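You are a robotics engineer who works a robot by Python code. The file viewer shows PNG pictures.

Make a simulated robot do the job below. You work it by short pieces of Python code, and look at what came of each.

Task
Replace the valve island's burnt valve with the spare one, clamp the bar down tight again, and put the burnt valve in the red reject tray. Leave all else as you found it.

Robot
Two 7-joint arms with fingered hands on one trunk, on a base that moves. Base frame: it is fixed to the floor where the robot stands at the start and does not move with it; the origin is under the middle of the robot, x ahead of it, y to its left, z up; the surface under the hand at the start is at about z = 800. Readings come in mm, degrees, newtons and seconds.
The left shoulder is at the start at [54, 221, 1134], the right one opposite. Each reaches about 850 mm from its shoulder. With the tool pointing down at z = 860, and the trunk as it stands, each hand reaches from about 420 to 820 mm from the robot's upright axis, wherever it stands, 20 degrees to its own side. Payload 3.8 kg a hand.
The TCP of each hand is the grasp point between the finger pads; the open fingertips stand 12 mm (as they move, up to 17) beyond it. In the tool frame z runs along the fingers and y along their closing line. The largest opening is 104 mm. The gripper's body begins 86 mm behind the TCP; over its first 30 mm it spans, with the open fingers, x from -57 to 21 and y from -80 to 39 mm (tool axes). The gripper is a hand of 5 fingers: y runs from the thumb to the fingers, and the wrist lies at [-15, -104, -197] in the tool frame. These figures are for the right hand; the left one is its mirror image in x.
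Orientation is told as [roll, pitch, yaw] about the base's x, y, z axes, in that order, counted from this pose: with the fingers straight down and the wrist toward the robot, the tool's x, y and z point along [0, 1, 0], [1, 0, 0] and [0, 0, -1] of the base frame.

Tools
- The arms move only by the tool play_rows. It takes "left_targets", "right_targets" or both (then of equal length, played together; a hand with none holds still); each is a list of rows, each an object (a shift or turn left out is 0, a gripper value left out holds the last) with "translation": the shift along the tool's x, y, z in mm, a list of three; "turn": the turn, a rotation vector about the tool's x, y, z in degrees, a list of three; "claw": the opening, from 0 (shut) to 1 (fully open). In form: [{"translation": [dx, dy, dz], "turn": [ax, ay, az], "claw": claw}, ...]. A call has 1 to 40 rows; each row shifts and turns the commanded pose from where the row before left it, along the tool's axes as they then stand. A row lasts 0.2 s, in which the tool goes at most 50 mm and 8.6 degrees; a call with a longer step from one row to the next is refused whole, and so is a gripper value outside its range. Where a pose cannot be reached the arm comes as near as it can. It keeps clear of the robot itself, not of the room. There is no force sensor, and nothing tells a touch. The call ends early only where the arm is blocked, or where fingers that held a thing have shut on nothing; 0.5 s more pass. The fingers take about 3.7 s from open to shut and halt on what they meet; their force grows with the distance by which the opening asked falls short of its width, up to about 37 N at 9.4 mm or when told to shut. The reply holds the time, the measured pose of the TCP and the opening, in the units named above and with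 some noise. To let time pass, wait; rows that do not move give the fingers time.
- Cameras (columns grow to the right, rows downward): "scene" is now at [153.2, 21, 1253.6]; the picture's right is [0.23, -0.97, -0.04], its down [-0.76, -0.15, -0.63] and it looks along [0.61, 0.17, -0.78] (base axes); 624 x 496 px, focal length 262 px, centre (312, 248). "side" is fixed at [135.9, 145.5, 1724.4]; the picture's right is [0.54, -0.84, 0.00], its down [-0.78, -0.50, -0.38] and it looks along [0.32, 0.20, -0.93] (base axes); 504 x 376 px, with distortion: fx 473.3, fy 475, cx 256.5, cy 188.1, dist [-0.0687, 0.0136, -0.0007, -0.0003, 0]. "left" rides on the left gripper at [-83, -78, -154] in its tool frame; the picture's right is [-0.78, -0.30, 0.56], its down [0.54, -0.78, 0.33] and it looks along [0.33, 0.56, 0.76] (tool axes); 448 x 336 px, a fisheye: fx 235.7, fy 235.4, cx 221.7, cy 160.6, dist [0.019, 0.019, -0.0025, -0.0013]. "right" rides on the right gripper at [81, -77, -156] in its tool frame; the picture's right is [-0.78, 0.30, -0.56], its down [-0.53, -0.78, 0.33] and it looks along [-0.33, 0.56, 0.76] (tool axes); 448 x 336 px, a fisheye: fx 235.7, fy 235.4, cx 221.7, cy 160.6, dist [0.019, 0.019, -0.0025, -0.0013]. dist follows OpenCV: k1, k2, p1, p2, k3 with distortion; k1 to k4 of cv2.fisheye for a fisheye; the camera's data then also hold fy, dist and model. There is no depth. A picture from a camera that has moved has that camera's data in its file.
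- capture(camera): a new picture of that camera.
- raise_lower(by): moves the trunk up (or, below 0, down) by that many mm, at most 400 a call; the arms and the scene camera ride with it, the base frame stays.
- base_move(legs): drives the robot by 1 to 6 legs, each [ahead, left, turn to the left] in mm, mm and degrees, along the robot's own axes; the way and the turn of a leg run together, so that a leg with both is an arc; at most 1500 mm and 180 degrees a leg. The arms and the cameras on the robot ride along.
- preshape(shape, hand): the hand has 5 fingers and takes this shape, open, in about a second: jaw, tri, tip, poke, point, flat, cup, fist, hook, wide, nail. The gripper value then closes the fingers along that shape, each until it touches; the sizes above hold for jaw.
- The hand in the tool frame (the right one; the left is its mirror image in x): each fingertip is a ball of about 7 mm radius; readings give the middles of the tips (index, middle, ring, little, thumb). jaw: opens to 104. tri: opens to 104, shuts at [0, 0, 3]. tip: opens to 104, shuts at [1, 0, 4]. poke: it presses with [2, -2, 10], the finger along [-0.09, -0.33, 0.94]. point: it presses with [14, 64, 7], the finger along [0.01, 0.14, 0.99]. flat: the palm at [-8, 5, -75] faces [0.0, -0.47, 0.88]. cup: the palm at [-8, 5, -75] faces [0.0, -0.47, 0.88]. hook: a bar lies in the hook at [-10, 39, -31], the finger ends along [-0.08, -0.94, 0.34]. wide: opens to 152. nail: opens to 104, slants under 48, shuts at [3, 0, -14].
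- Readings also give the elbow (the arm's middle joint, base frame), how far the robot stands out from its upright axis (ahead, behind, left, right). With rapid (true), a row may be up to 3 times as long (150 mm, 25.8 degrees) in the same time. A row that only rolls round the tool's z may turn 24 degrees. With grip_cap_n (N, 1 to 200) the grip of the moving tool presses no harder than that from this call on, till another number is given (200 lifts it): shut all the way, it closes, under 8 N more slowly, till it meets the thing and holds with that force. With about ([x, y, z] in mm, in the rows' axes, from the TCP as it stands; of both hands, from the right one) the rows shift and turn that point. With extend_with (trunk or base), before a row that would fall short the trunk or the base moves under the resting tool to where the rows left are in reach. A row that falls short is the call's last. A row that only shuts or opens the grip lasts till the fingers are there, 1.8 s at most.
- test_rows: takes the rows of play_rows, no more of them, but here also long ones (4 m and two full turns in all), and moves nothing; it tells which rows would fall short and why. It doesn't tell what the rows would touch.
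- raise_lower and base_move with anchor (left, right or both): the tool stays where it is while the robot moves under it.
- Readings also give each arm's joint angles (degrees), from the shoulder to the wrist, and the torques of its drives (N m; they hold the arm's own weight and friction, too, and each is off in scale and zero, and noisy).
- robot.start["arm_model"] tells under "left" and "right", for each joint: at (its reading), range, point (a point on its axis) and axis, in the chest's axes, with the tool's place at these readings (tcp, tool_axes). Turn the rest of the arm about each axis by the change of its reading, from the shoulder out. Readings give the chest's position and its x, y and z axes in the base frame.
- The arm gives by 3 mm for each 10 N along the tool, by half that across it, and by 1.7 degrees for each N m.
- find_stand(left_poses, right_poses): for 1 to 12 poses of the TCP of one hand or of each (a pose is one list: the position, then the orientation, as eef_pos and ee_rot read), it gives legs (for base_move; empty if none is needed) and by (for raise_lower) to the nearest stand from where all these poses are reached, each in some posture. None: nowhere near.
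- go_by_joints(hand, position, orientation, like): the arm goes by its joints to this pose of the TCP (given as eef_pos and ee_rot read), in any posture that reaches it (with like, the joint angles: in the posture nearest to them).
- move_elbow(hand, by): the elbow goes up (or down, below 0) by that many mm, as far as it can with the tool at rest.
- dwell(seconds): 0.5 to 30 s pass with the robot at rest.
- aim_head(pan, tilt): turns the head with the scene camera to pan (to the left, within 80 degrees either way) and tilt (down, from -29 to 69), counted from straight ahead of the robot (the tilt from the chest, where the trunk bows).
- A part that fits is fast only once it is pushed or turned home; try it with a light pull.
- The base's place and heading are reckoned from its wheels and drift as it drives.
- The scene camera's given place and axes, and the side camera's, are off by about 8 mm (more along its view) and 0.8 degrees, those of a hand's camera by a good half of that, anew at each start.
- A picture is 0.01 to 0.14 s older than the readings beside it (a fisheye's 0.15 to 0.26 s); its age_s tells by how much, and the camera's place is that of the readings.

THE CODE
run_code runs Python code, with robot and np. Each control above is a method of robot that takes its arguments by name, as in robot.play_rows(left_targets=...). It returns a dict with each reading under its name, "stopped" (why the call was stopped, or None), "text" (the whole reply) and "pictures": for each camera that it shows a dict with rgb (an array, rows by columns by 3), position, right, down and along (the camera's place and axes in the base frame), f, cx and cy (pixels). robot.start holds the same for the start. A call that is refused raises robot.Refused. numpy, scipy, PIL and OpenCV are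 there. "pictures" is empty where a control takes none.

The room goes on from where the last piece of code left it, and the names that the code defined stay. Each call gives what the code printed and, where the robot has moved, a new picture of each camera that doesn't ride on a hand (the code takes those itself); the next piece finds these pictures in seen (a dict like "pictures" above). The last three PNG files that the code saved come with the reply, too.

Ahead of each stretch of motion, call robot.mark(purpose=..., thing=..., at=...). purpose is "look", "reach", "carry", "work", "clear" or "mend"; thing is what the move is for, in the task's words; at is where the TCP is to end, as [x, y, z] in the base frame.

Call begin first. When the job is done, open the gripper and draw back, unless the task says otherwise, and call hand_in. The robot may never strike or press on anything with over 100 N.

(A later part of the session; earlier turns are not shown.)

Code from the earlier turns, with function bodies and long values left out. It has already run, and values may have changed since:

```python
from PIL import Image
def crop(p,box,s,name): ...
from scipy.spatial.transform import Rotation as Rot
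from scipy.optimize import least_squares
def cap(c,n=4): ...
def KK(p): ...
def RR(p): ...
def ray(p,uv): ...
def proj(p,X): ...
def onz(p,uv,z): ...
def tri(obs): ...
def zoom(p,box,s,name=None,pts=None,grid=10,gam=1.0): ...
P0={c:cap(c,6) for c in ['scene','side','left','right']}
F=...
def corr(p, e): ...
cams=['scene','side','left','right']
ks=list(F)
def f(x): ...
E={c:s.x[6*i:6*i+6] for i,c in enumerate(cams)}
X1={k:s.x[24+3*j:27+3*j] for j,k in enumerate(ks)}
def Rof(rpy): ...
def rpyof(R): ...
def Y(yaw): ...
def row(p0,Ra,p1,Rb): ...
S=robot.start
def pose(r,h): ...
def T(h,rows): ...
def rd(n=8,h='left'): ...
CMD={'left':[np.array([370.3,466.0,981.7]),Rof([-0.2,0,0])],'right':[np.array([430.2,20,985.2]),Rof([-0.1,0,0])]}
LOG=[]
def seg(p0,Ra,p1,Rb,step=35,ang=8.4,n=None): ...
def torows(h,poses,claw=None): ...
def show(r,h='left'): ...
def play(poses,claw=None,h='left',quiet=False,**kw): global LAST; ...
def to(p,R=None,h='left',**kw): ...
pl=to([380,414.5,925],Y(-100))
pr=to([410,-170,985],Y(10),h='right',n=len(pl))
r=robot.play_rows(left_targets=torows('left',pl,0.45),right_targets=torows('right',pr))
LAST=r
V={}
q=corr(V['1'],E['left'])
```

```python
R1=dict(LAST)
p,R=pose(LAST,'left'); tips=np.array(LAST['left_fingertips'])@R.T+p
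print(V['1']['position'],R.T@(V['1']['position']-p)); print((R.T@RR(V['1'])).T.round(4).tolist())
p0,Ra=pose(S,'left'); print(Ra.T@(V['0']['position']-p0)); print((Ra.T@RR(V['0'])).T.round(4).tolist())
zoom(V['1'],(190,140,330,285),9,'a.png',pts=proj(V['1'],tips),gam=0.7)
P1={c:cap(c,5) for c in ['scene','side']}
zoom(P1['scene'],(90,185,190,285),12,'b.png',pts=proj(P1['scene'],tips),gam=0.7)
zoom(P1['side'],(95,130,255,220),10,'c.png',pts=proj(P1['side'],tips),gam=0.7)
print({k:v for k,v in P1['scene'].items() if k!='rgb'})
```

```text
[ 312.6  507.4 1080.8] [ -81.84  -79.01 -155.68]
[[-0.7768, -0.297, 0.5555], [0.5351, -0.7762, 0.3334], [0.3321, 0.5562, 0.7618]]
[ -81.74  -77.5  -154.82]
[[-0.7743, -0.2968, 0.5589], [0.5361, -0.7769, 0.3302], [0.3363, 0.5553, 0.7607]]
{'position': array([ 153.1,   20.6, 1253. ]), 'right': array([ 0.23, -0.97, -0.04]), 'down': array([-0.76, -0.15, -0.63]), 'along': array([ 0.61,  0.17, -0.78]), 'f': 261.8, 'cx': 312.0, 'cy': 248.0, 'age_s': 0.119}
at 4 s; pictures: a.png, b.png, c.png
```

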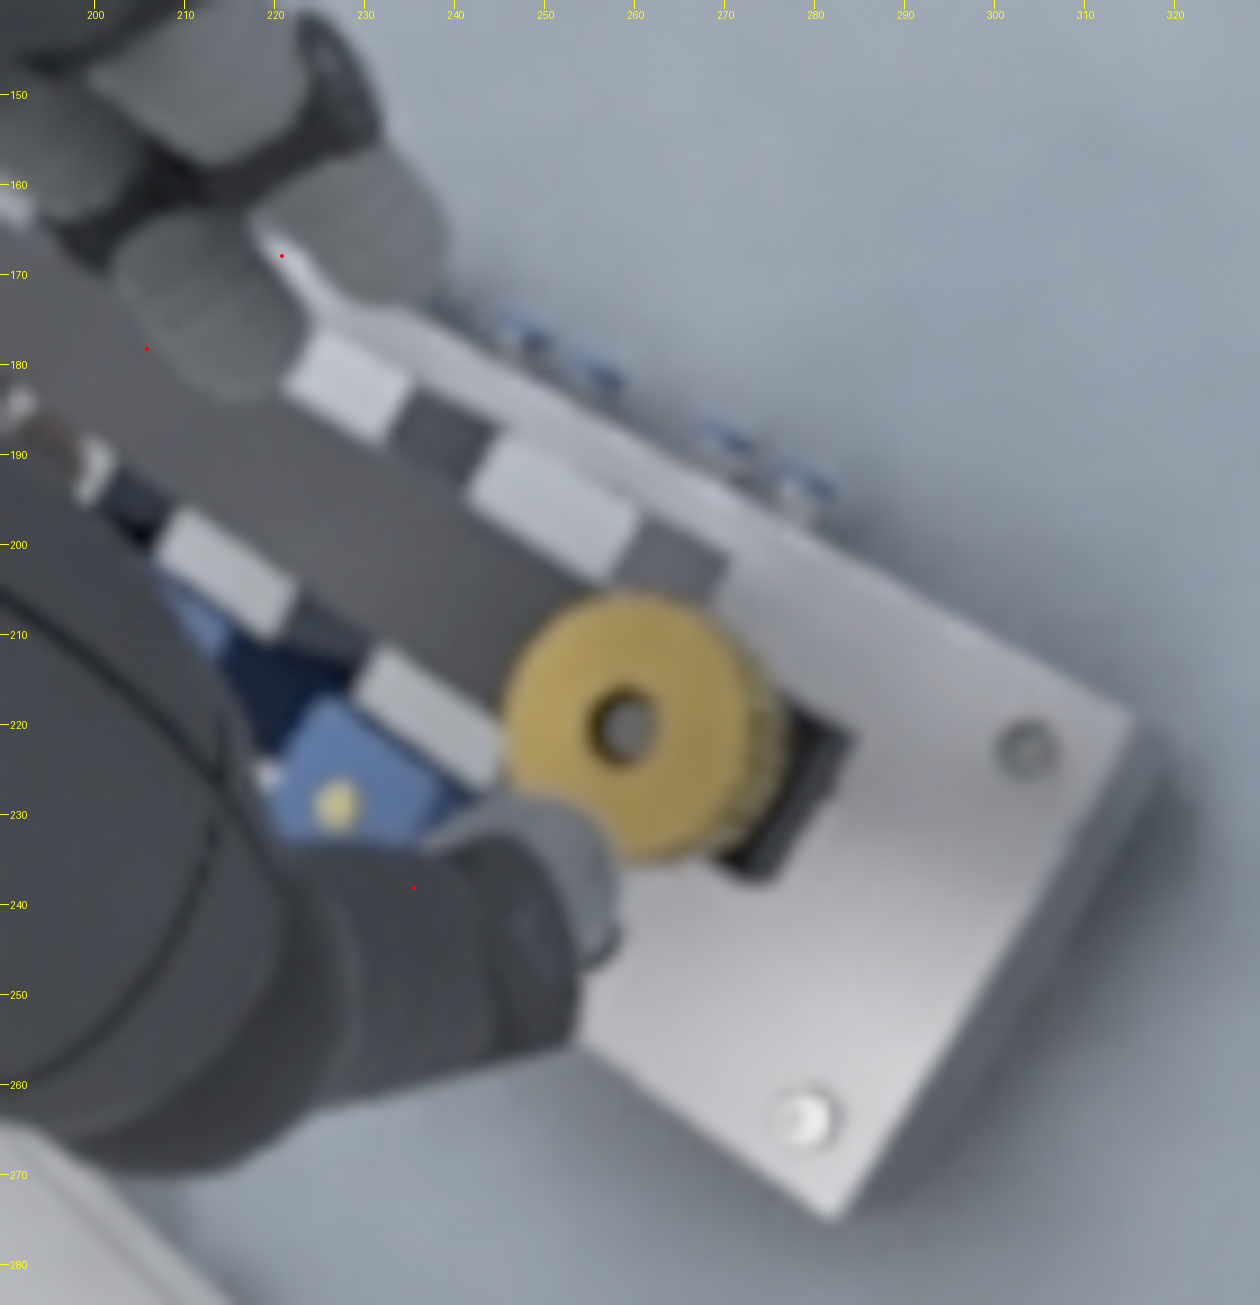

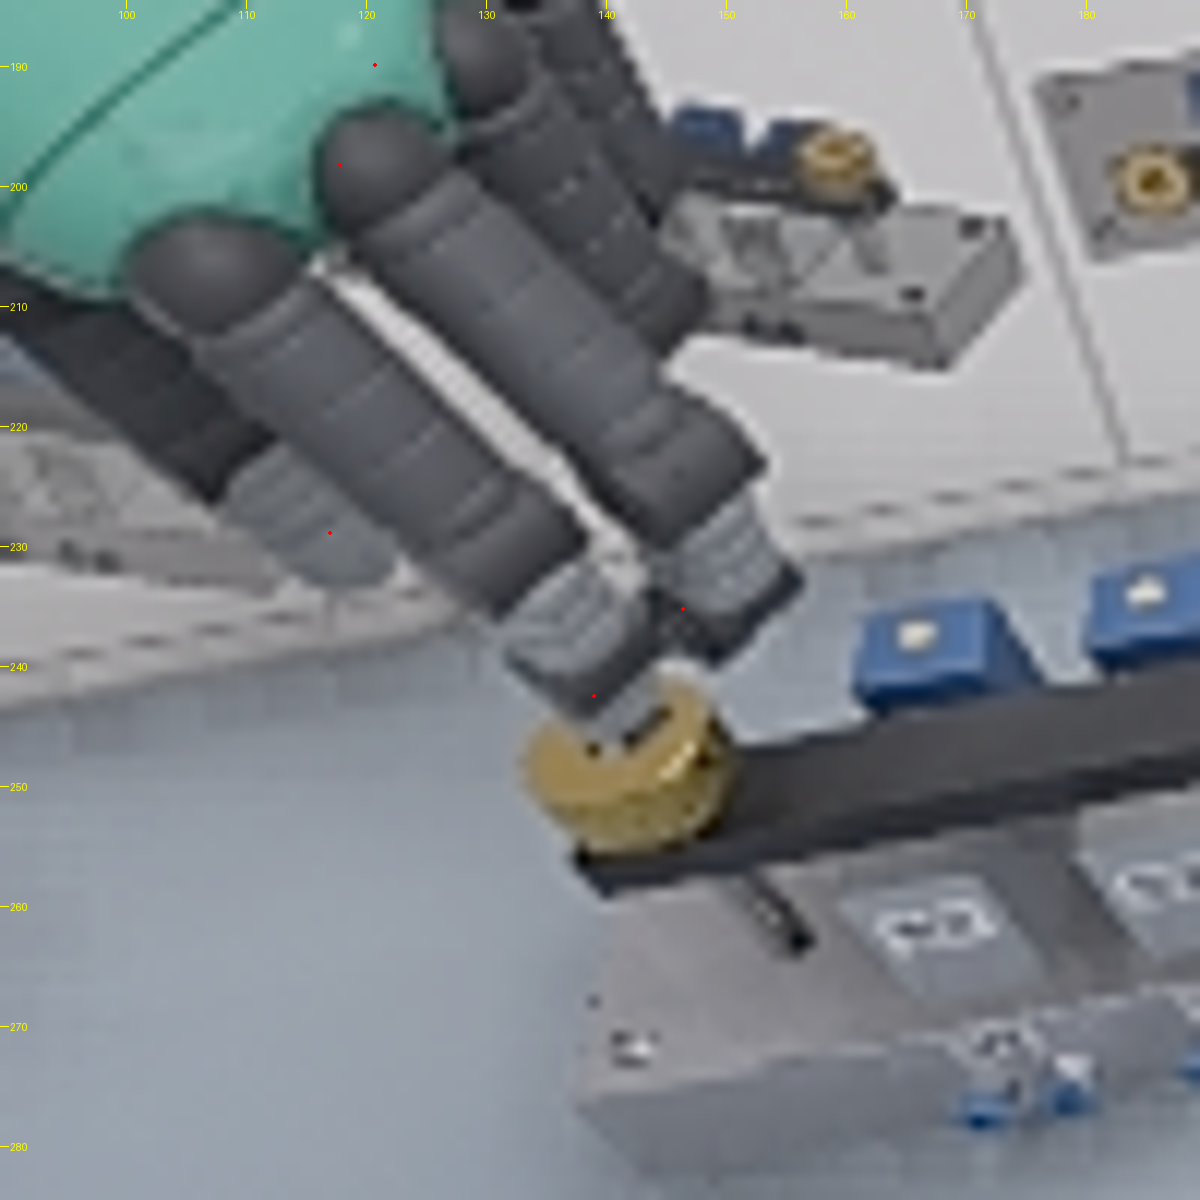

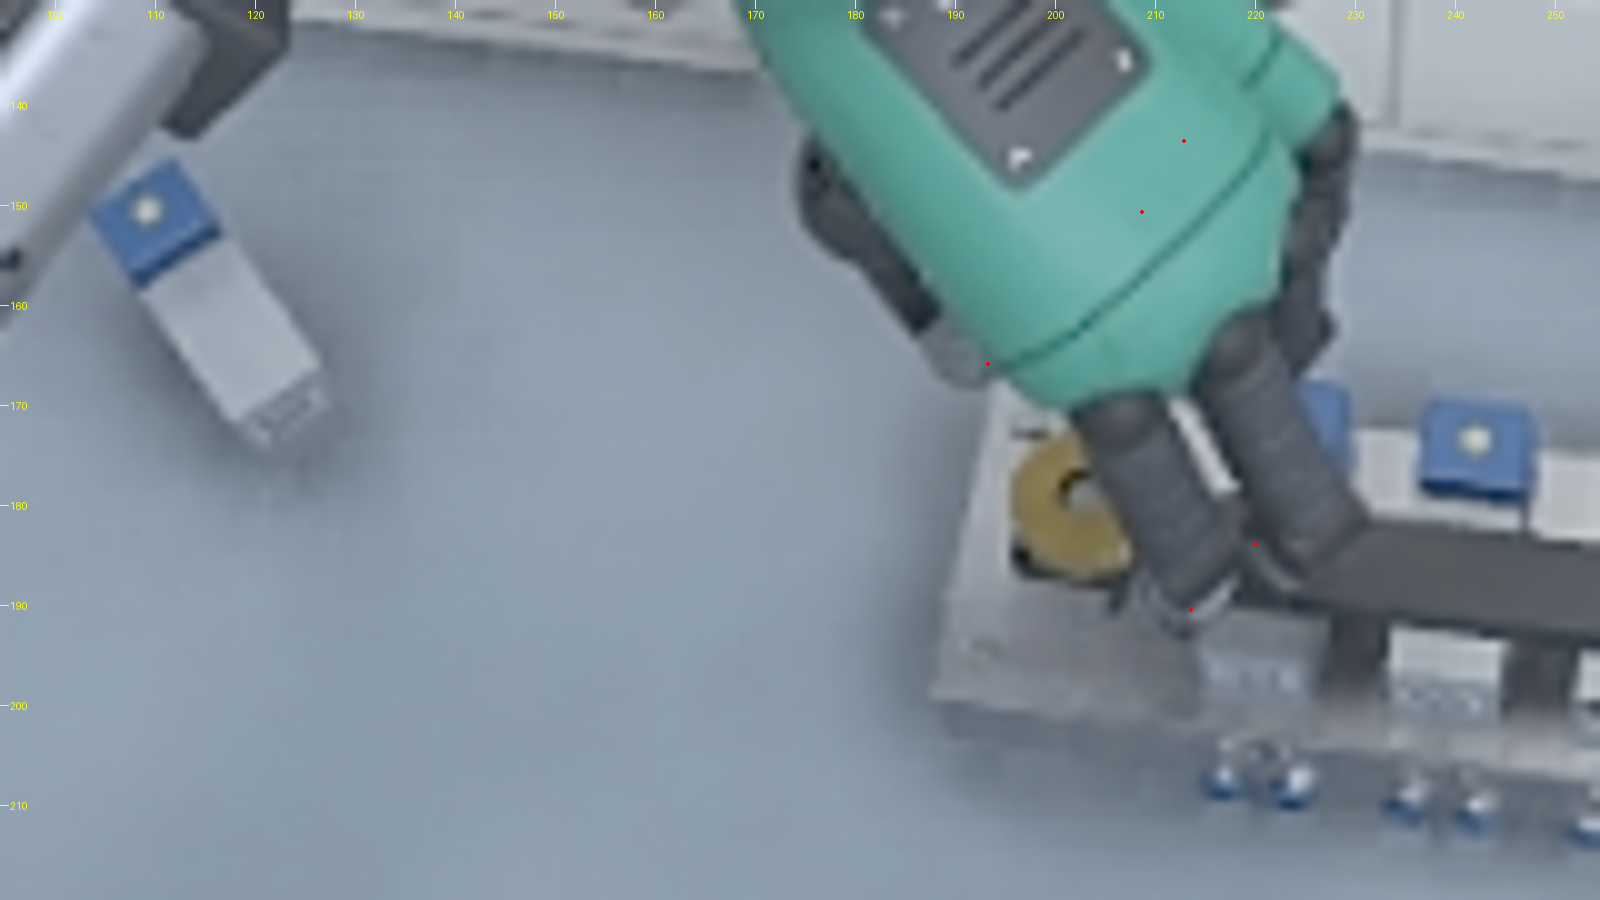

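```python
# views: name -> (cam, picture)
VW={'side':('side',P0['side']),'scene':('scene',P0['scene']),'left':('left',P0['left']),'right':('right',P0['right']),
    'l1':('left',V['1']),'sc1':('scene',P1['scene']),'sd1':('side',P1['side'])}
def px(box,s,X,Y): return (box[0]+X/s-.5,box[1]+Y/s-.5)
b=(190,140)
for k,xy in dict(nutL=(622,727),led1=(337,804),sFL=(1027,750),sBL=(805,1120),cFL=(1138,712),cBL=(832,1226)).items(): F[k]['l1']=px(b,9,*xy)
F['spled']['sd1']=px((95,130),10,147,211)
KN=[('l1',tips[0],(230.6,165.3),1.0),('l1',tips[1],(215.6,175.3),1.0),('l1',tips[4],(248.5,237.2),1.2),
    ('sc1',tips[4],(117.5,229),1.2),('sc1',tips[0],(140.5,241.5),1.5),('sd1',tips[4],(191.5,164.3),1.2)]
sig={'scene':[6,6,10,.8,.8,.8],'side':[6,6,10,.8,.8,.8],'left':[4.5,4.5,6,.45,.45,.45],'right':[4.5,4.5,6,.45,.45,.45]}
def bundle(extra=None,vs=(0.6,0.12)):
    global E,X1,EV
    ks=list(F); vn=[v for v in VW if VW[v][0]=='left']
    nv=len(vn)
    def unpack(x):
        Ec={c:x[6*i:6*i+6] for i,c in enumerate(cams)}
        Ev={v:x[24+6*i:30+6*i] for i,v in enumerate(vn)}
        Xs={k:x[24+6*nv+3*j:27+6*nv+3*j] for j,k in enumerate(ks)}
        return Ec,Ev,Xs
    def f(x):
        Ec,Ev,Xs=unpack(x); r=[]
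        for c in cams: r.append(Ec[c]/sig[c])
        for v in vn: r.append(Ev[v]/np.repeat(vs,3))
        Q={v:corr(p,Ec[c]+Ev.get(v,0)) for v,(c,p) in VW.items()}
        for v in VW:
            kk=[k for k in ks if v in F[k]]
            if kk: r.append(((proj(Q[v],[Xs[k] for k in kk])-np.array([F[k][v] for k in kk]))/np.array([[0.6 if k[0]=='c' else 0.35] for k in kk])).ravel())
        for v,X,uv,sg in KN: r.append((proj(Q[v],X)-uv)/sg)
        for grp in [['nutL','nutR'],['led1','led2','led3','led4'],['sBL','sFL','sBR','sFR'],['cBL','cFL','cBR','cFR']]:
            z=np.array([Xs[k][2] for k in grp]); r.append((z-z.mean())/0.15)
        if extra: r.append(extra(Xs))
        return np.concatenate(r)
    for k in ks:
        if k not in X1: X1[k]=tri([(corr(VW[v][1],E[VW[v][0]]),uv) for v,uv in F[k].items()])[0]
    s=least_squares(f,np.r_[np.concatenate([E[c] for c in cams]),np.zeros(6*nv),np.concatenate([X1[k] for k in ks])],loss='soft_l1',f_scale=2)
    E,EV,X1=unpack(s.x); print('cost',s.cost,len(s.fun)-len(s.x))
    sd=np.sqrt(np.diag(np.linalg.inv(s.jac.T@s.jac))); _,_,SD=unpack(sd)
    for c in cams: print(c,E[c])
    for v in vn: print(v,EV[v])
    for k in ks: print(k,X1[k],SD[k])
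    for v,X,uv,sg in KN: print(v,proj(corr(VW[v][1],E[VW[v][0]]+EV.get(v,0)),X)-uv,end='; ')
    d=X1['nutR']-X1['nutL']; print('\n',np.linalg.norm(d),np.degrees(np.arctan2(d[1],d[0])))
bundle()
```

```text
cost 23.890190413643577 97
scene [-2.25  3.03 -1.36 -0.15  0.04  0.91]
side [-0.78  1.54 -3.71 -0.19  0.34  0.33]
left [-6.82  2.25  8.31 -0.36 -0.47  0.2 ]
right [ 2.96  1.74  1.42  0.12  0.12 -0.11]
left [ 0.08  0.24 -0.04 -0.03  0.    0.1 ]
l1 [-0.17 -0.2   0.11  0.01 -0.03 -0.08]
nutL [383.4  423.42 881.08] [0.59 0.58 1.32]
nutR [459.9  256.33 881.13] [1.31 1.45 1.32]
led1 [423.78 403.31 864.98] [0.81 0.7  1.46]
led2 [439.96 369.1  864.93] [0.95 0.85 1.46]
led3 [455.48 334.56 864.93] [1.1  1.03 1.46]
led4 [471.31 299.95 864.9 ] [1.3  1.25 1.46]
sBL [406.95 459.09 826.81] [0.81 0.71 1.7 ]
sFL [359.47 438.01 826.77] [0.61 0.64 1.69]
sBR [501.94 250.21 826.8 ] [1.63 1.6  1.7 ]
sFR [454.67 228.56 826.82] [1.43 1.64 1.7 ]
cBL [411.67 471.35 825.14] [0.98 0.86 1.8 ]
cFL [346.72 442.55 825.14] [0.72 0.76 1.8 ]
cBR [513.72 245.18 825.16] [1.82 1.72 1.8 ]
cFR [450.04 215.92 825.14] [1.53 1.77 1.8 ]
spled [343.18 640.19 839.14] [1.42 2.72 3.15]
spFR [337.4  591.44 829.81] [1.21 2.15 2.91]
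spFL [317.04 598.31 830.27] [1.22 2.17 2.87]
l1 [ 0.6  -0.97]; l1 [-0.24 -0.11]; l1 [-0.66  0.31]; sc1 [0.7  0.69]; sc1 [-0.02  1.26]; sd1 [-0.51 -0.3 ]; 
 183.7721114929607 -65.40063269090169
at 4 s; pictures: none, as the robot has not moved
```

```python
def frame():
    global O,U,Vv,YAW
    d=X1['nutR']-X1['nutL']; d[2]=0; U=d/np.linalg.norm(d); Vv=np.array([-U[1],U[0],0]); O=(X1['nutR']+X1['nutL'])/2; O[2]=0
    YAW=np.degrees(np.arctan2(Vv[1],Vv[0]))
frame()
def W(u,v,z): return O+u*U+v*Vv+np.array([0,0,z])
def I(X): return np.array([(X-O)@U,(X-O)@Vv,X[2]])
for k in X1: print(k,I(X1[k]))
def circ(c,r,R=np.eye(3),n=40): a=np.linspace(0,2*np.pi,n,endpoint=False); return np.array(c)+np.c_[r*np.cos(a),r*np.sin(a),0*a]@R.T
def line(a,b,n=None):
    a=np.array(a);b=np.array(b); return np.linspace(a,b,n or max(2,int(np.linalg.norm(a-b)/2)))
def rect(u0,u1,v0,v1,z,W=W):
    c=[W(u0,v0,z),W(u1,v0,z),W(u1,v1,z),W(u0,v1,z)]; return np.vstack([line(c[i],c[(i+1)%4]) for i in range(4)])
def QV(v): return corr(VW[v][1],E[VW[v][0]]+EV.get(v,0))
M=np.vstack([circ(X1[k]-[0,0,dz],14) for k in ['nutL','nutR'] for dz in [0,12]]+[rect(-104,104,-10,10,z) for z in [855,863]]+[rect(u-11,u+11,-19,19,855) for u in [-57,57]])
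zoom(QV('l1'),(210,175,310,260),11,'a.png',pts=proj(QV('l1'),M),gam=0.6)
zoom(QV('right'),(0,65,60,135),14,'b.png',pts=proj(QV('right'),M),gam=0.6)
zoom(QV('scene'),(125,230,185,285),16,'c.png',pts=proj(QV('scene'),M),gam=0.6)
```

```text
nutL [-91.89  -0.   881.08]
nutR [ 91.89   0.   881.13]
led1 [-56.78  28.34 864.98]
led2 [-18.95  28.82 864.93]
led3 [ 18.92  28.55 864.93]
led4 [ 56.97  28.53 864.9 ]
sBL [-114.51   36.26  826.81]
sFL [-115.11  -15.68  826.77]
sBR [114.95  35.68 826.8 ]
sFR [114.96 -16.31 826.82]
cBL [-123.69   45.66  825.14]
cFL [-124.54  -25.39  825.14]
cBR [124.43  44.29 825.16]
cFR [124.53 -25.78 825.14]
spled [-305.72   53.67  839.14]
spFR [-263.8    28.11  829.81]
spFL [-278.52   12.47  830.27]
at 4 s; pictures: a.png, b.png, c.png
```

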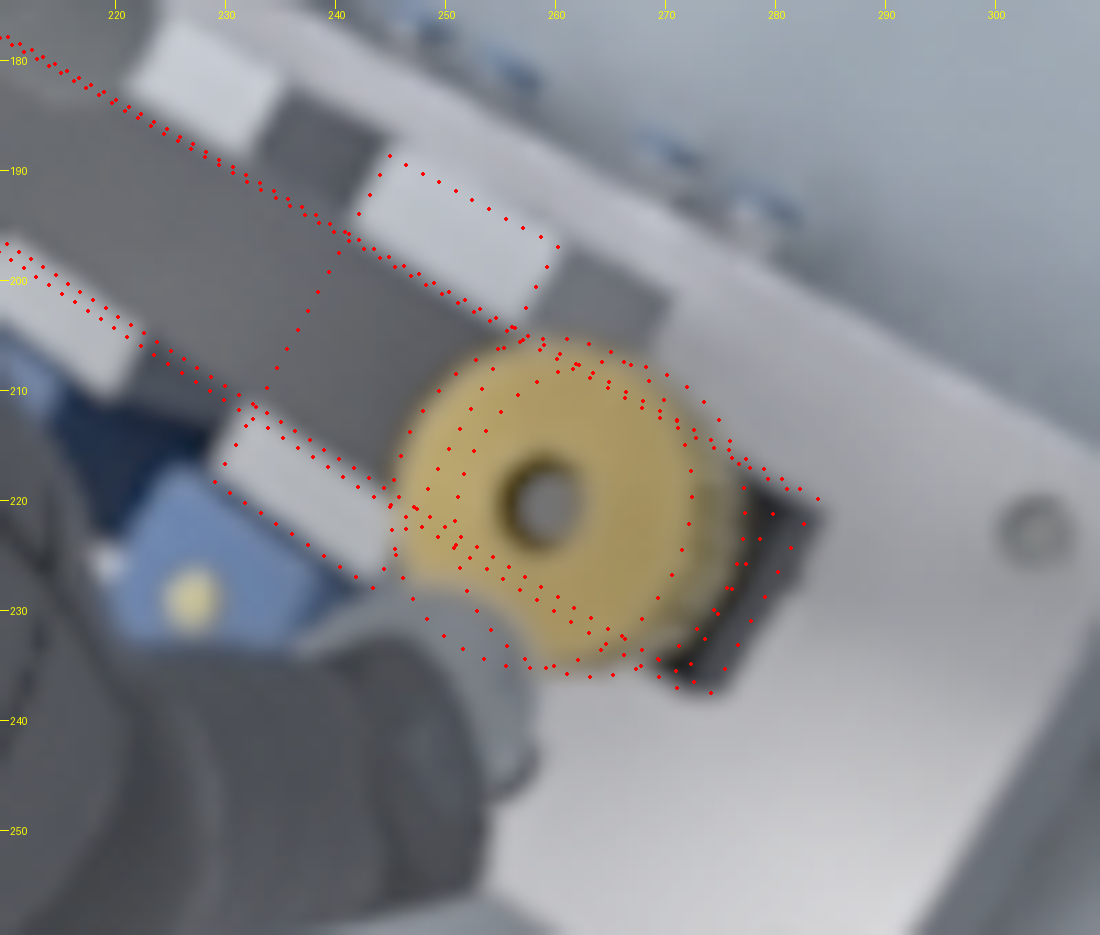

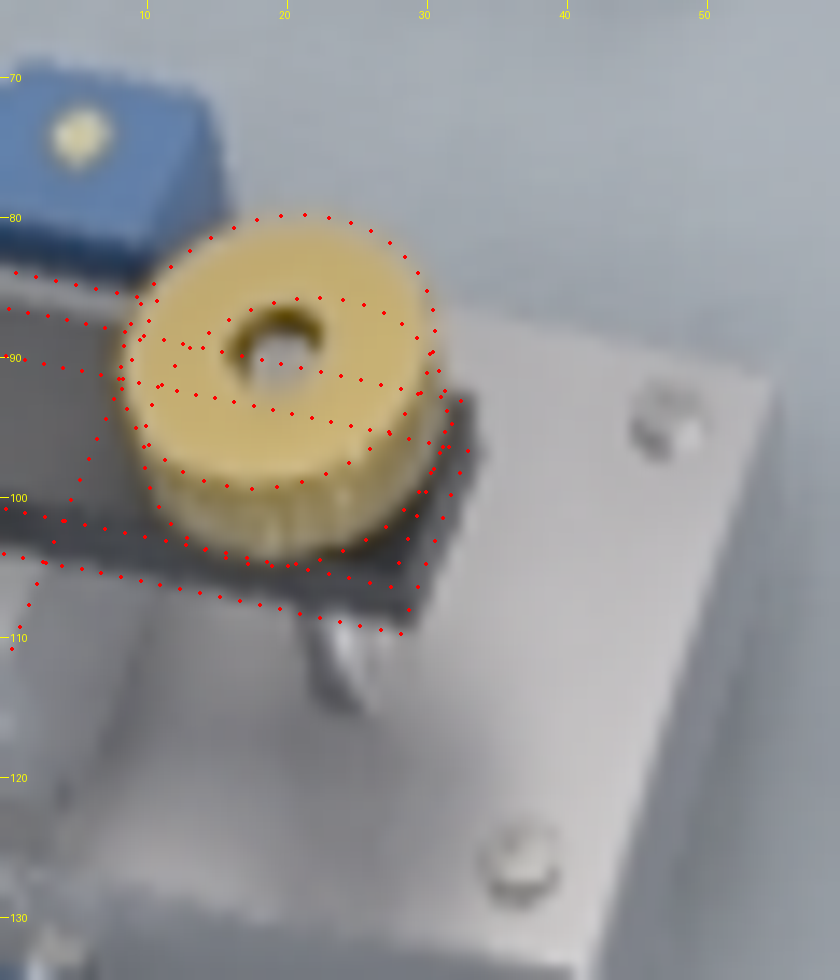

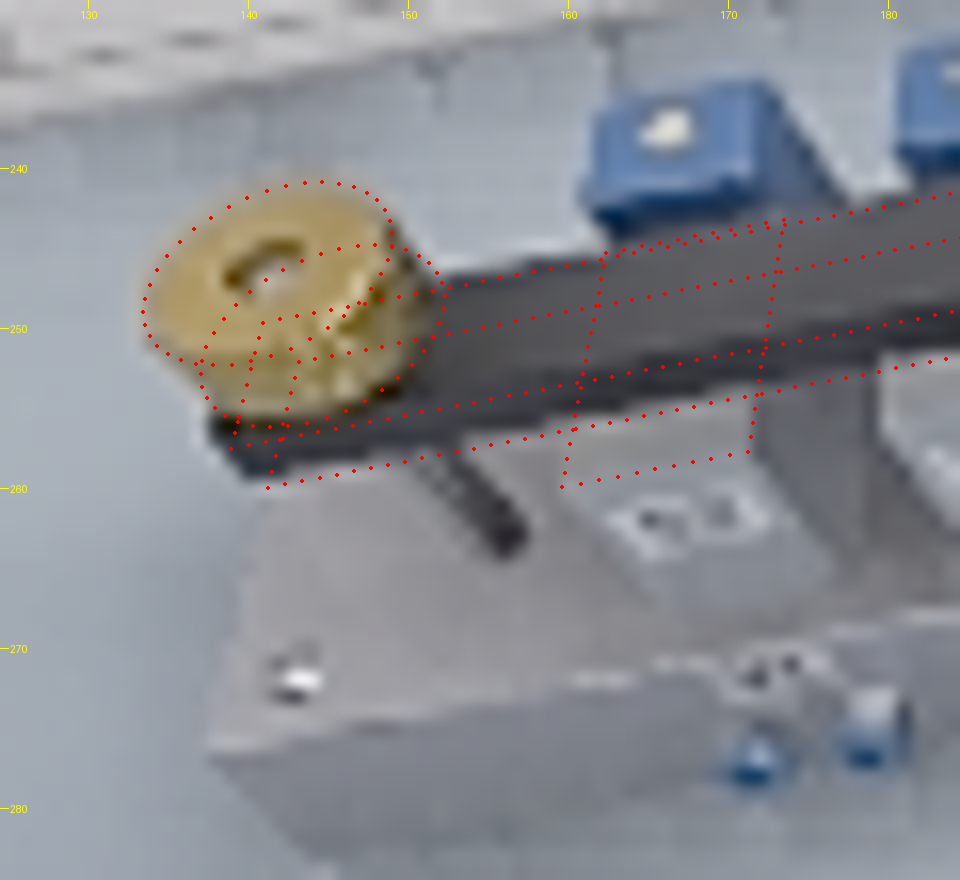

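```python
NL=X1['nutL'].copy(); G=np.array([-0.2,1.0,0])
def tcp(c,yaw,z,G_=None):
    g=G if G_ is None else G_
    p=np.array([c[0],c[1],z])-Y(yaw)@np.array([g[0],g[1],0]); return p
robot.mark(purpose='reach',thing='left clamp nut',at=tcp(NL,-100,879).round().tolist())
ps=[(tcp(NL,-100,z)+np.array(d),Y(-100)) for z,d in [(913,[-1.2,-3,0]),(897,[0,0,0]),(885,[0,0,0]),(879,[0,0,0])]]
r=play(ps,0.40)
V['2']=cap('left',4); R2=dict(LAST)
def QL(p): return corr(p,E['left'])
q=QL(V['2'])
zoom(q,(180,150,300,270),9,'a.png',pts=proj(q,M),gam=0.6)
```

```text
t 5.1 stop None pos [384.6, 423.6, 879.0] rot [0.1, -0.3, -100.2] | cmd [383.8 424.4 879. ] [   0.    0. -100.] w 39.6
   tips [-8.8, 27.3, 4.5] [9.0, 28.3, 4.2] [0.2, -29.1, 2.8] q [12.5, 74.0, 1.2, 91.2, 111.3, -99.7, -94.3] tau [6.96, 11.7, 7.12, 0.75, 0.75, -0.12, -0.17] elbow [89.3, 503.8, 1054.7] chest [14.3, -0.8, 1138.0]
    ["left joints allow a turn about the tool's z of: [90.0, -190.0]"]
at 5 s; pictures: scene, side, a.png
```

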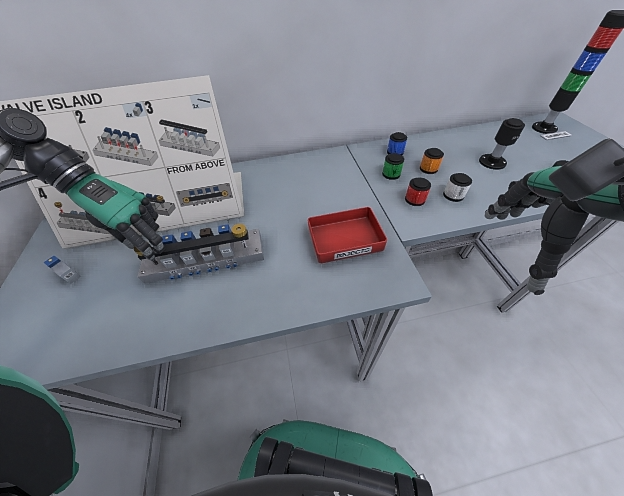

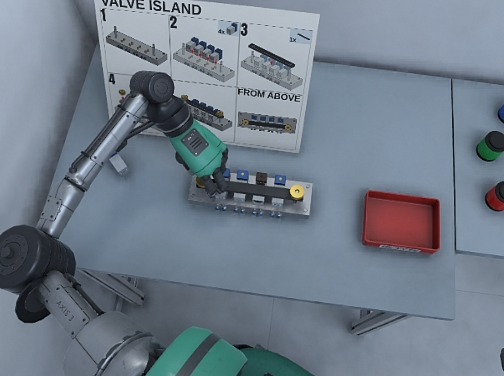

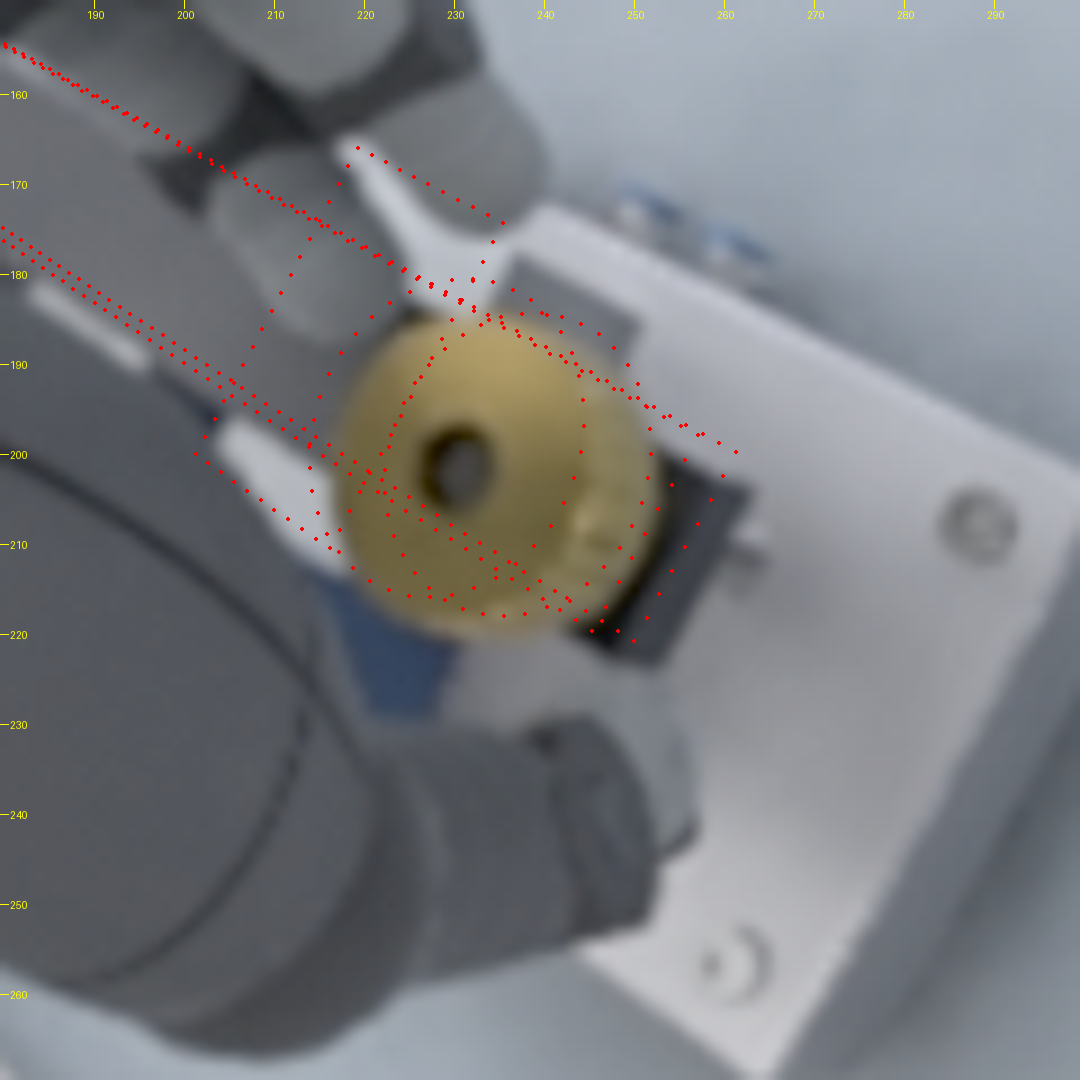

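```python
def camrel(pic,r):
    p,R=pose(r,'left'); Rc=R.T@RR(pic)
    return R.T@(pic['position']-p), Rot.from_matrix(RC0.T@Rc).as_rotvec(degrees=True)
RC0=pose(S,'left')[1].T@RR(V['0'])
print(camrel(V['0'],S),camrel(V['1'],R1),camrel(V['2'],R2))
print([robot.capture(camera='left')['pictures']['left']['position'] for i in range(3)])
def ccen(r):
    t=np.array(r['left_fingertips'])[[0,1,4]]
    A=2*(t[1:,:2]-t[0,:2]); b=(t[1:,:2]**2).sum(1)-(t[0,:2]**2).sum(); c=np.linalg.solve(A,b)
    p,R=pose(r,'left'); return c,np.linalg.norm(t[0,:2]-c),p+R@np.r_[c,t[:,2].mean()]
def grip(c,**kw): return play([tuple(CMD['left'])],c,**kw)
r=grip(0.0,grip_cap_n=30); print(ccen(r)); R3=dict(r)
V['3']=cap('left',4); q=QL(V['3']); print(camrel(V['3'],r))
def tipsW(r): p,R=pose(r,'left'); return (np.array(r['left_fingertips'])@R.T+p)[[0,1,4]]
zoom(q,(180,150,300,270),9,'a.png',pts=proj(q,np.vstack([M,tipsW(r)])),gam=0.6)
print(T('left',[{'turn':[0,0,-10]}]*26))
```

```text
(array([ -81.74,  -77.5 , -154.82]), array([ 0., -0.,  0.])) (array([ -81.84,  -79.01, -155.68]), array([ 0.14,  0.21, -0.13])) (array([ -83.52,  -79.73, -154.97]), array([-0.04,  0.28, -0.17]))
[array([ 316.4,  517.7, 1033.4]), array([ 316.4,  517.7, 1033.4]), array([ 316.4,  517.7, 1033.4])]
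t 6.6 stop None pos [384.3, 425.7, 878.5] rot [0.0, -0.2, -100.2] | cmd [383.8 424.4 879. ] [   0.    0. -100.] w 18.0
   tips [-9.6, 16.5, 4.1] [8.6, 16.8, 3.9] [-0.5, -17.6, 2.7] q [12.5, 74.0, 1.2, 91.2, 111.2, -99.7, -94.4] tau [7.43, 11.64, 7.39, 1.41, 1.42, -0.1, -0.16] elbow [89.3, 503.8, 1054.7] chest [16.1, 1.0, 1139.4]
    ["left joints allow a turn about the tool's z of: [90.0, -190.0]"]
(array([-0.24,  0.73]), np.float64(18.336110471146625), array([383.93, 425.01, 874.94]))
(array([ -83.35,  -79.26, -154.58]), array([-0.01,  0.16, -0.28]))
left hand would fall short: row 25, 26 (row 25: joint 6, 7 at its end (1 is at the shoulder); short by 3.0 mm and 7.0 degrees; another posture of the arm reaches the last pose; with extend_with the robot looks for a place from which the rows are in reach)
at 7 s; pictures: scene, side, a.png
```

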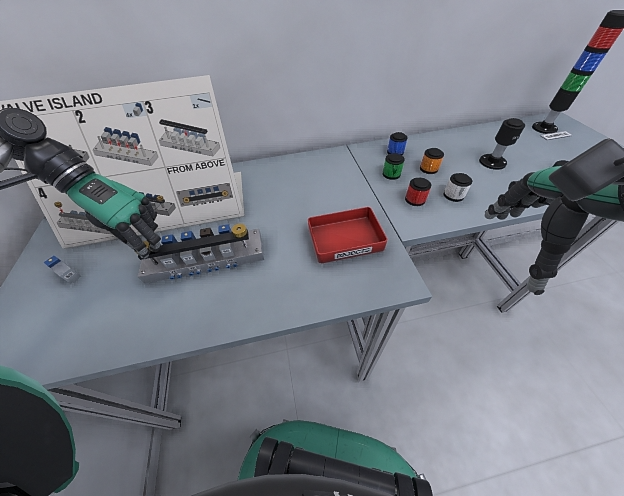

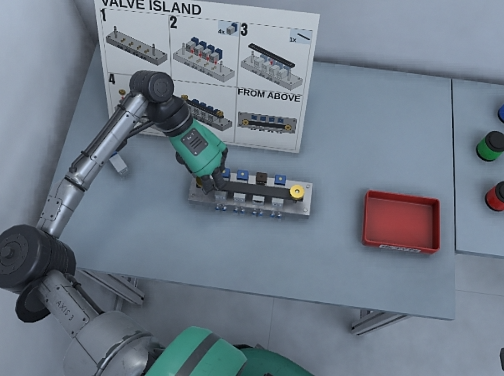

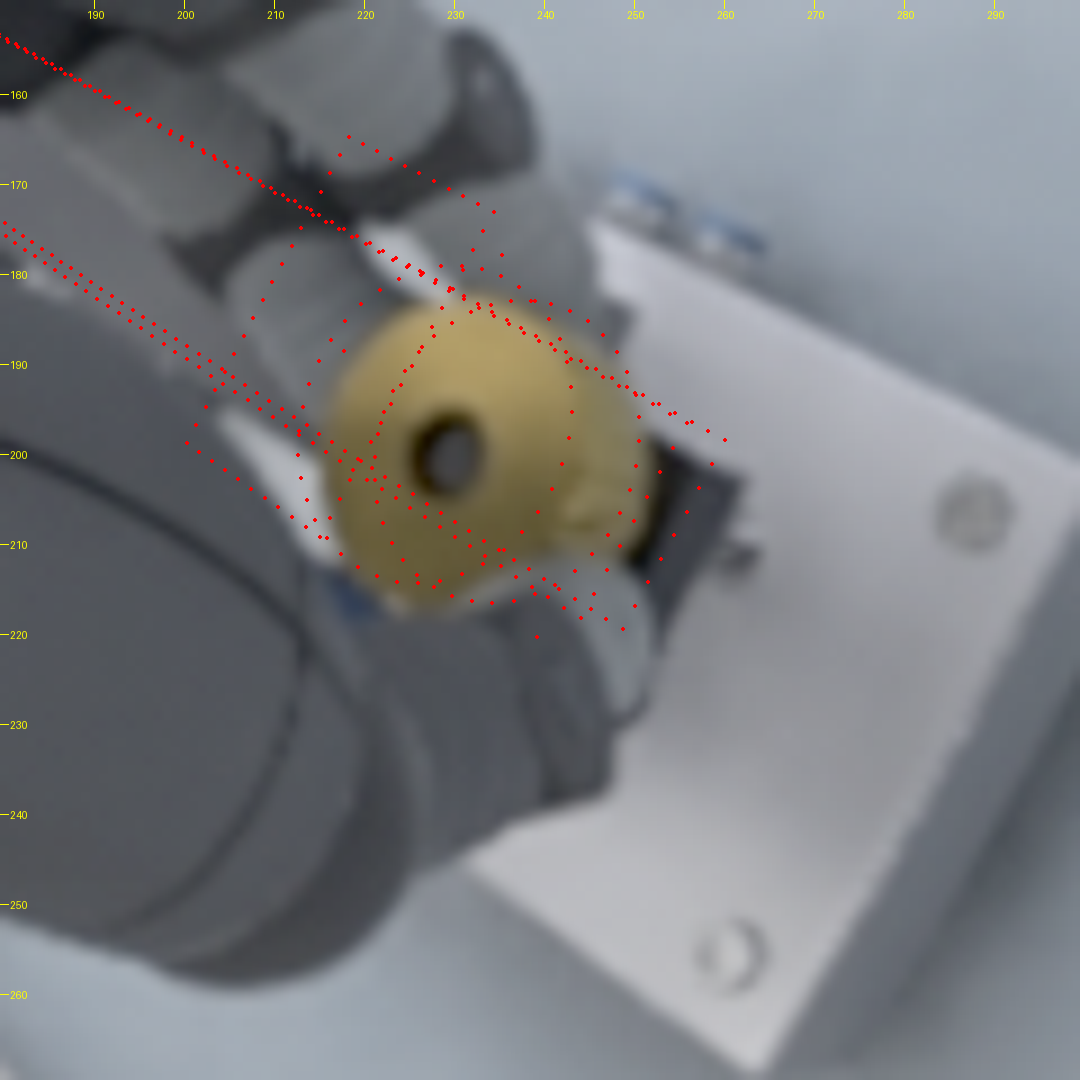

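```python
NL=np.array([383.6,424.4,881.]); G=np.array([-0.2,0.7,0])
def arc(c,y0,y1,z0,z1,ang=8.4,G_=None):
    n=int(np.ceil(abs(y1-y0)/ang-1e-6))
    return [(tcp(c,y0+(y1-y0)*i/n,z0+(z1-z0)*i/n,G_),Y(y0+(y1-y0)*i/n)) for i in range(1,n+1)]
RD={'0':S,'1':R1,'2':R2,'3':R3}; CM={'0':(np.array([370.3,466,981.7]),Rof([-0.2,0,0])),'1':pl[-1],'2':LOG[0][:2],'3':LOG[1][:2]}
def snap(name,n=4):
    V[name]=cap('left',n); RD[name]=dict(LAST); CM[name]=(CMD['left'][0].copy(),CMD['left'][1].copy()); return V[name]
robot.mark(purpose='work',thing='left clamp nut',at=tcp(NL,120,880).round().tolist())
r=play(arc(NL,-100,120,879,880.2)); print(ccen(r))
q=QL(snap('4')); print(camrel(V['4'],r))
zoom(q,(150,100,350,300),6,'a.png',pts=proj(q,np.vstack([M,tipsW(r)])),gam=0.6)
```

```text
t 12.7 stop None pos [386.2, 424.7, 878.3] rot [-0.3, 0.0, 120.1] | cmd [383.8 423.7 880.2] [  0.   0. 120.] w 17.2
   tips [-9.5, 15.0, 2.8] [8.6, 16.8, 3.9] [0.9, -16.5, 2.4] q [98.7, 77.1, -99.6, 114.0, 70.9, -115.0, 155.3] tau [6.75, 1.84, 5.74, -0.97, 0.12, -1.93, -0.23] elbow [147.9, 498.6, 1132.3] chest [15.3, -0.6, 1140.2]
    ["left joints allow a turn about the tool's z of: [310.0, -20.0]"]
(array([1.03, 1.01]), np.float64(17.510489691718405), array([384.82, 425.06, 875.26]))
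(array([ -82.96,  -79.63, -156.27]), array([-0.03,  0.06, -0.11]))
at 13 s; pictures: scene, side, a.png
```

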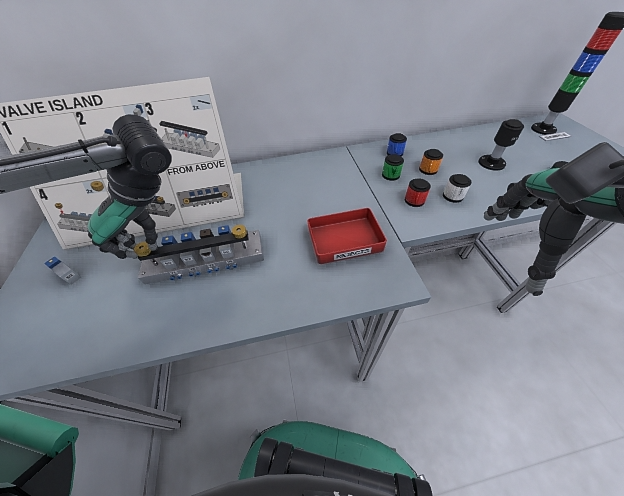

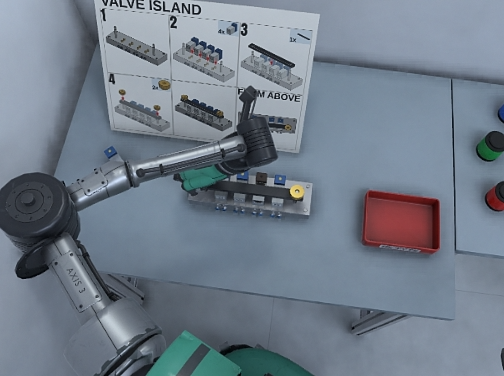

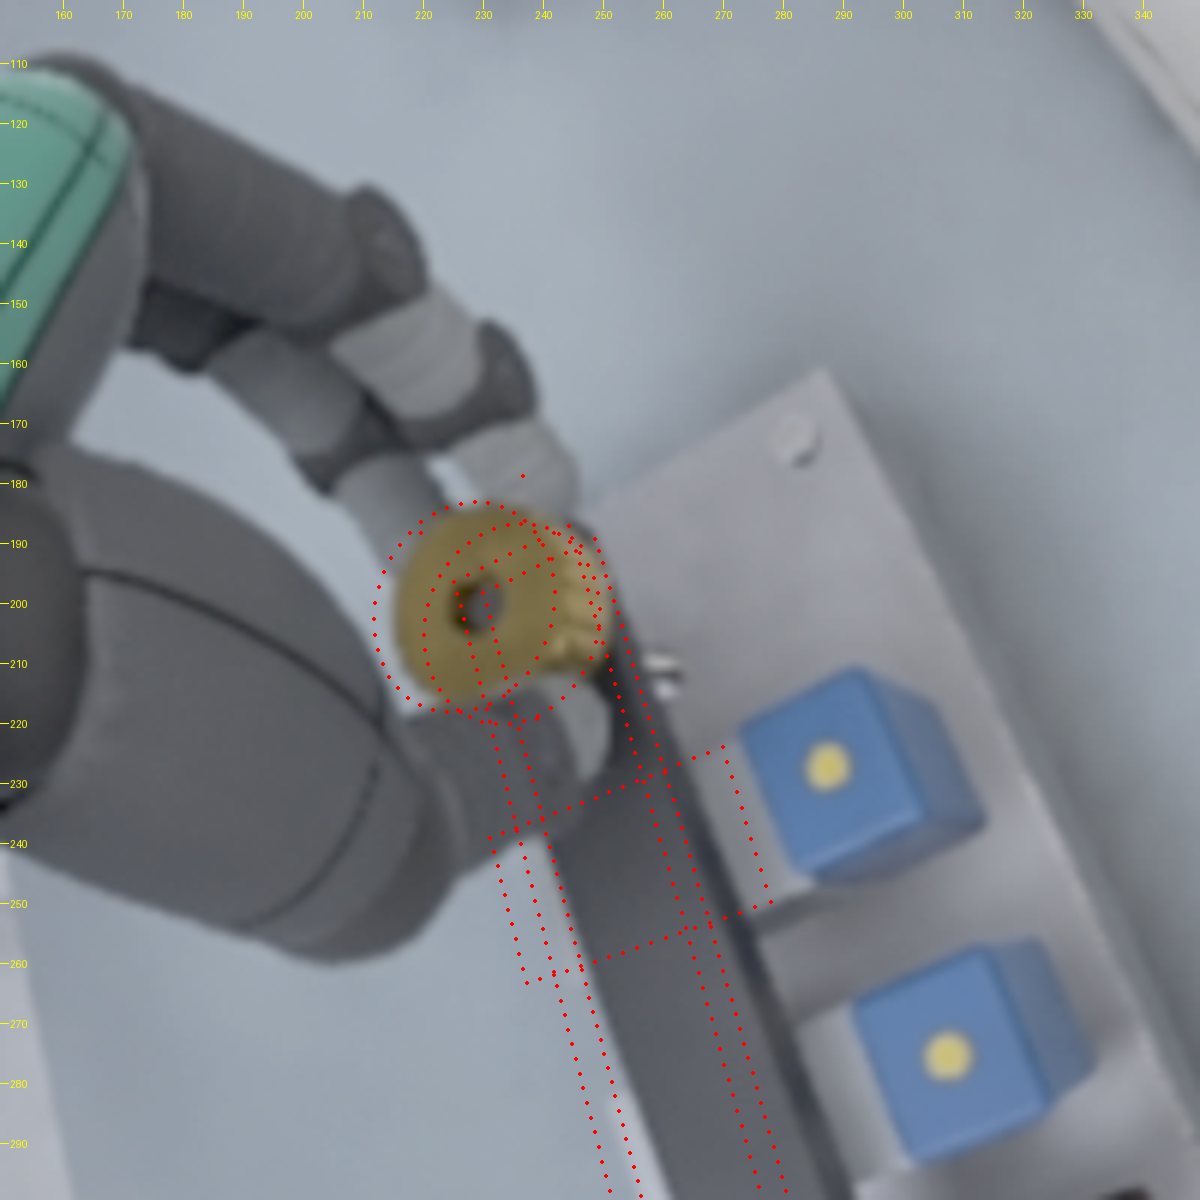

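```python
old=V['4']
ps=[robot.capture(camera='left')['pictures']['left'] for i in range(3)]
print([(p['age_s'],p['position']) for p in ps])
q=QL(snap('4'))
a=zoom(q,(150,100,350,300),4,pts=proj(q,np.vstack([M,tipsW(r)]+[X1[k] for k in X1])),gam=0.6)
b=zoom(old,(150,100,350,300),4,gam=0.6)
Image.fromarray(np.hstack([np.array(a),np.array(b)])).save('a.png')
sd=cap('side',4); sc=cap('scene',4)
Image.fromarray(np.vstack([np.array(zoom(p,(170,155,320,230),8)) for p in [P0['side'],sd]])).save('b.png')
Image.fromarray(np.vstack([np.array(zoom(p,(105,210,275,295),7)) for p in [P0['scene'],sc]])).save('c.png')
```

```text
[(0.227, array([ 497.2,  397. , 1035. ])), (0.227, array([ 497.2,  397. , 1035. ])), (0.227, array([ 497.2,  397. , 1035. ]))]
at 13 s; pictures: a.png, b.png, c.png
```

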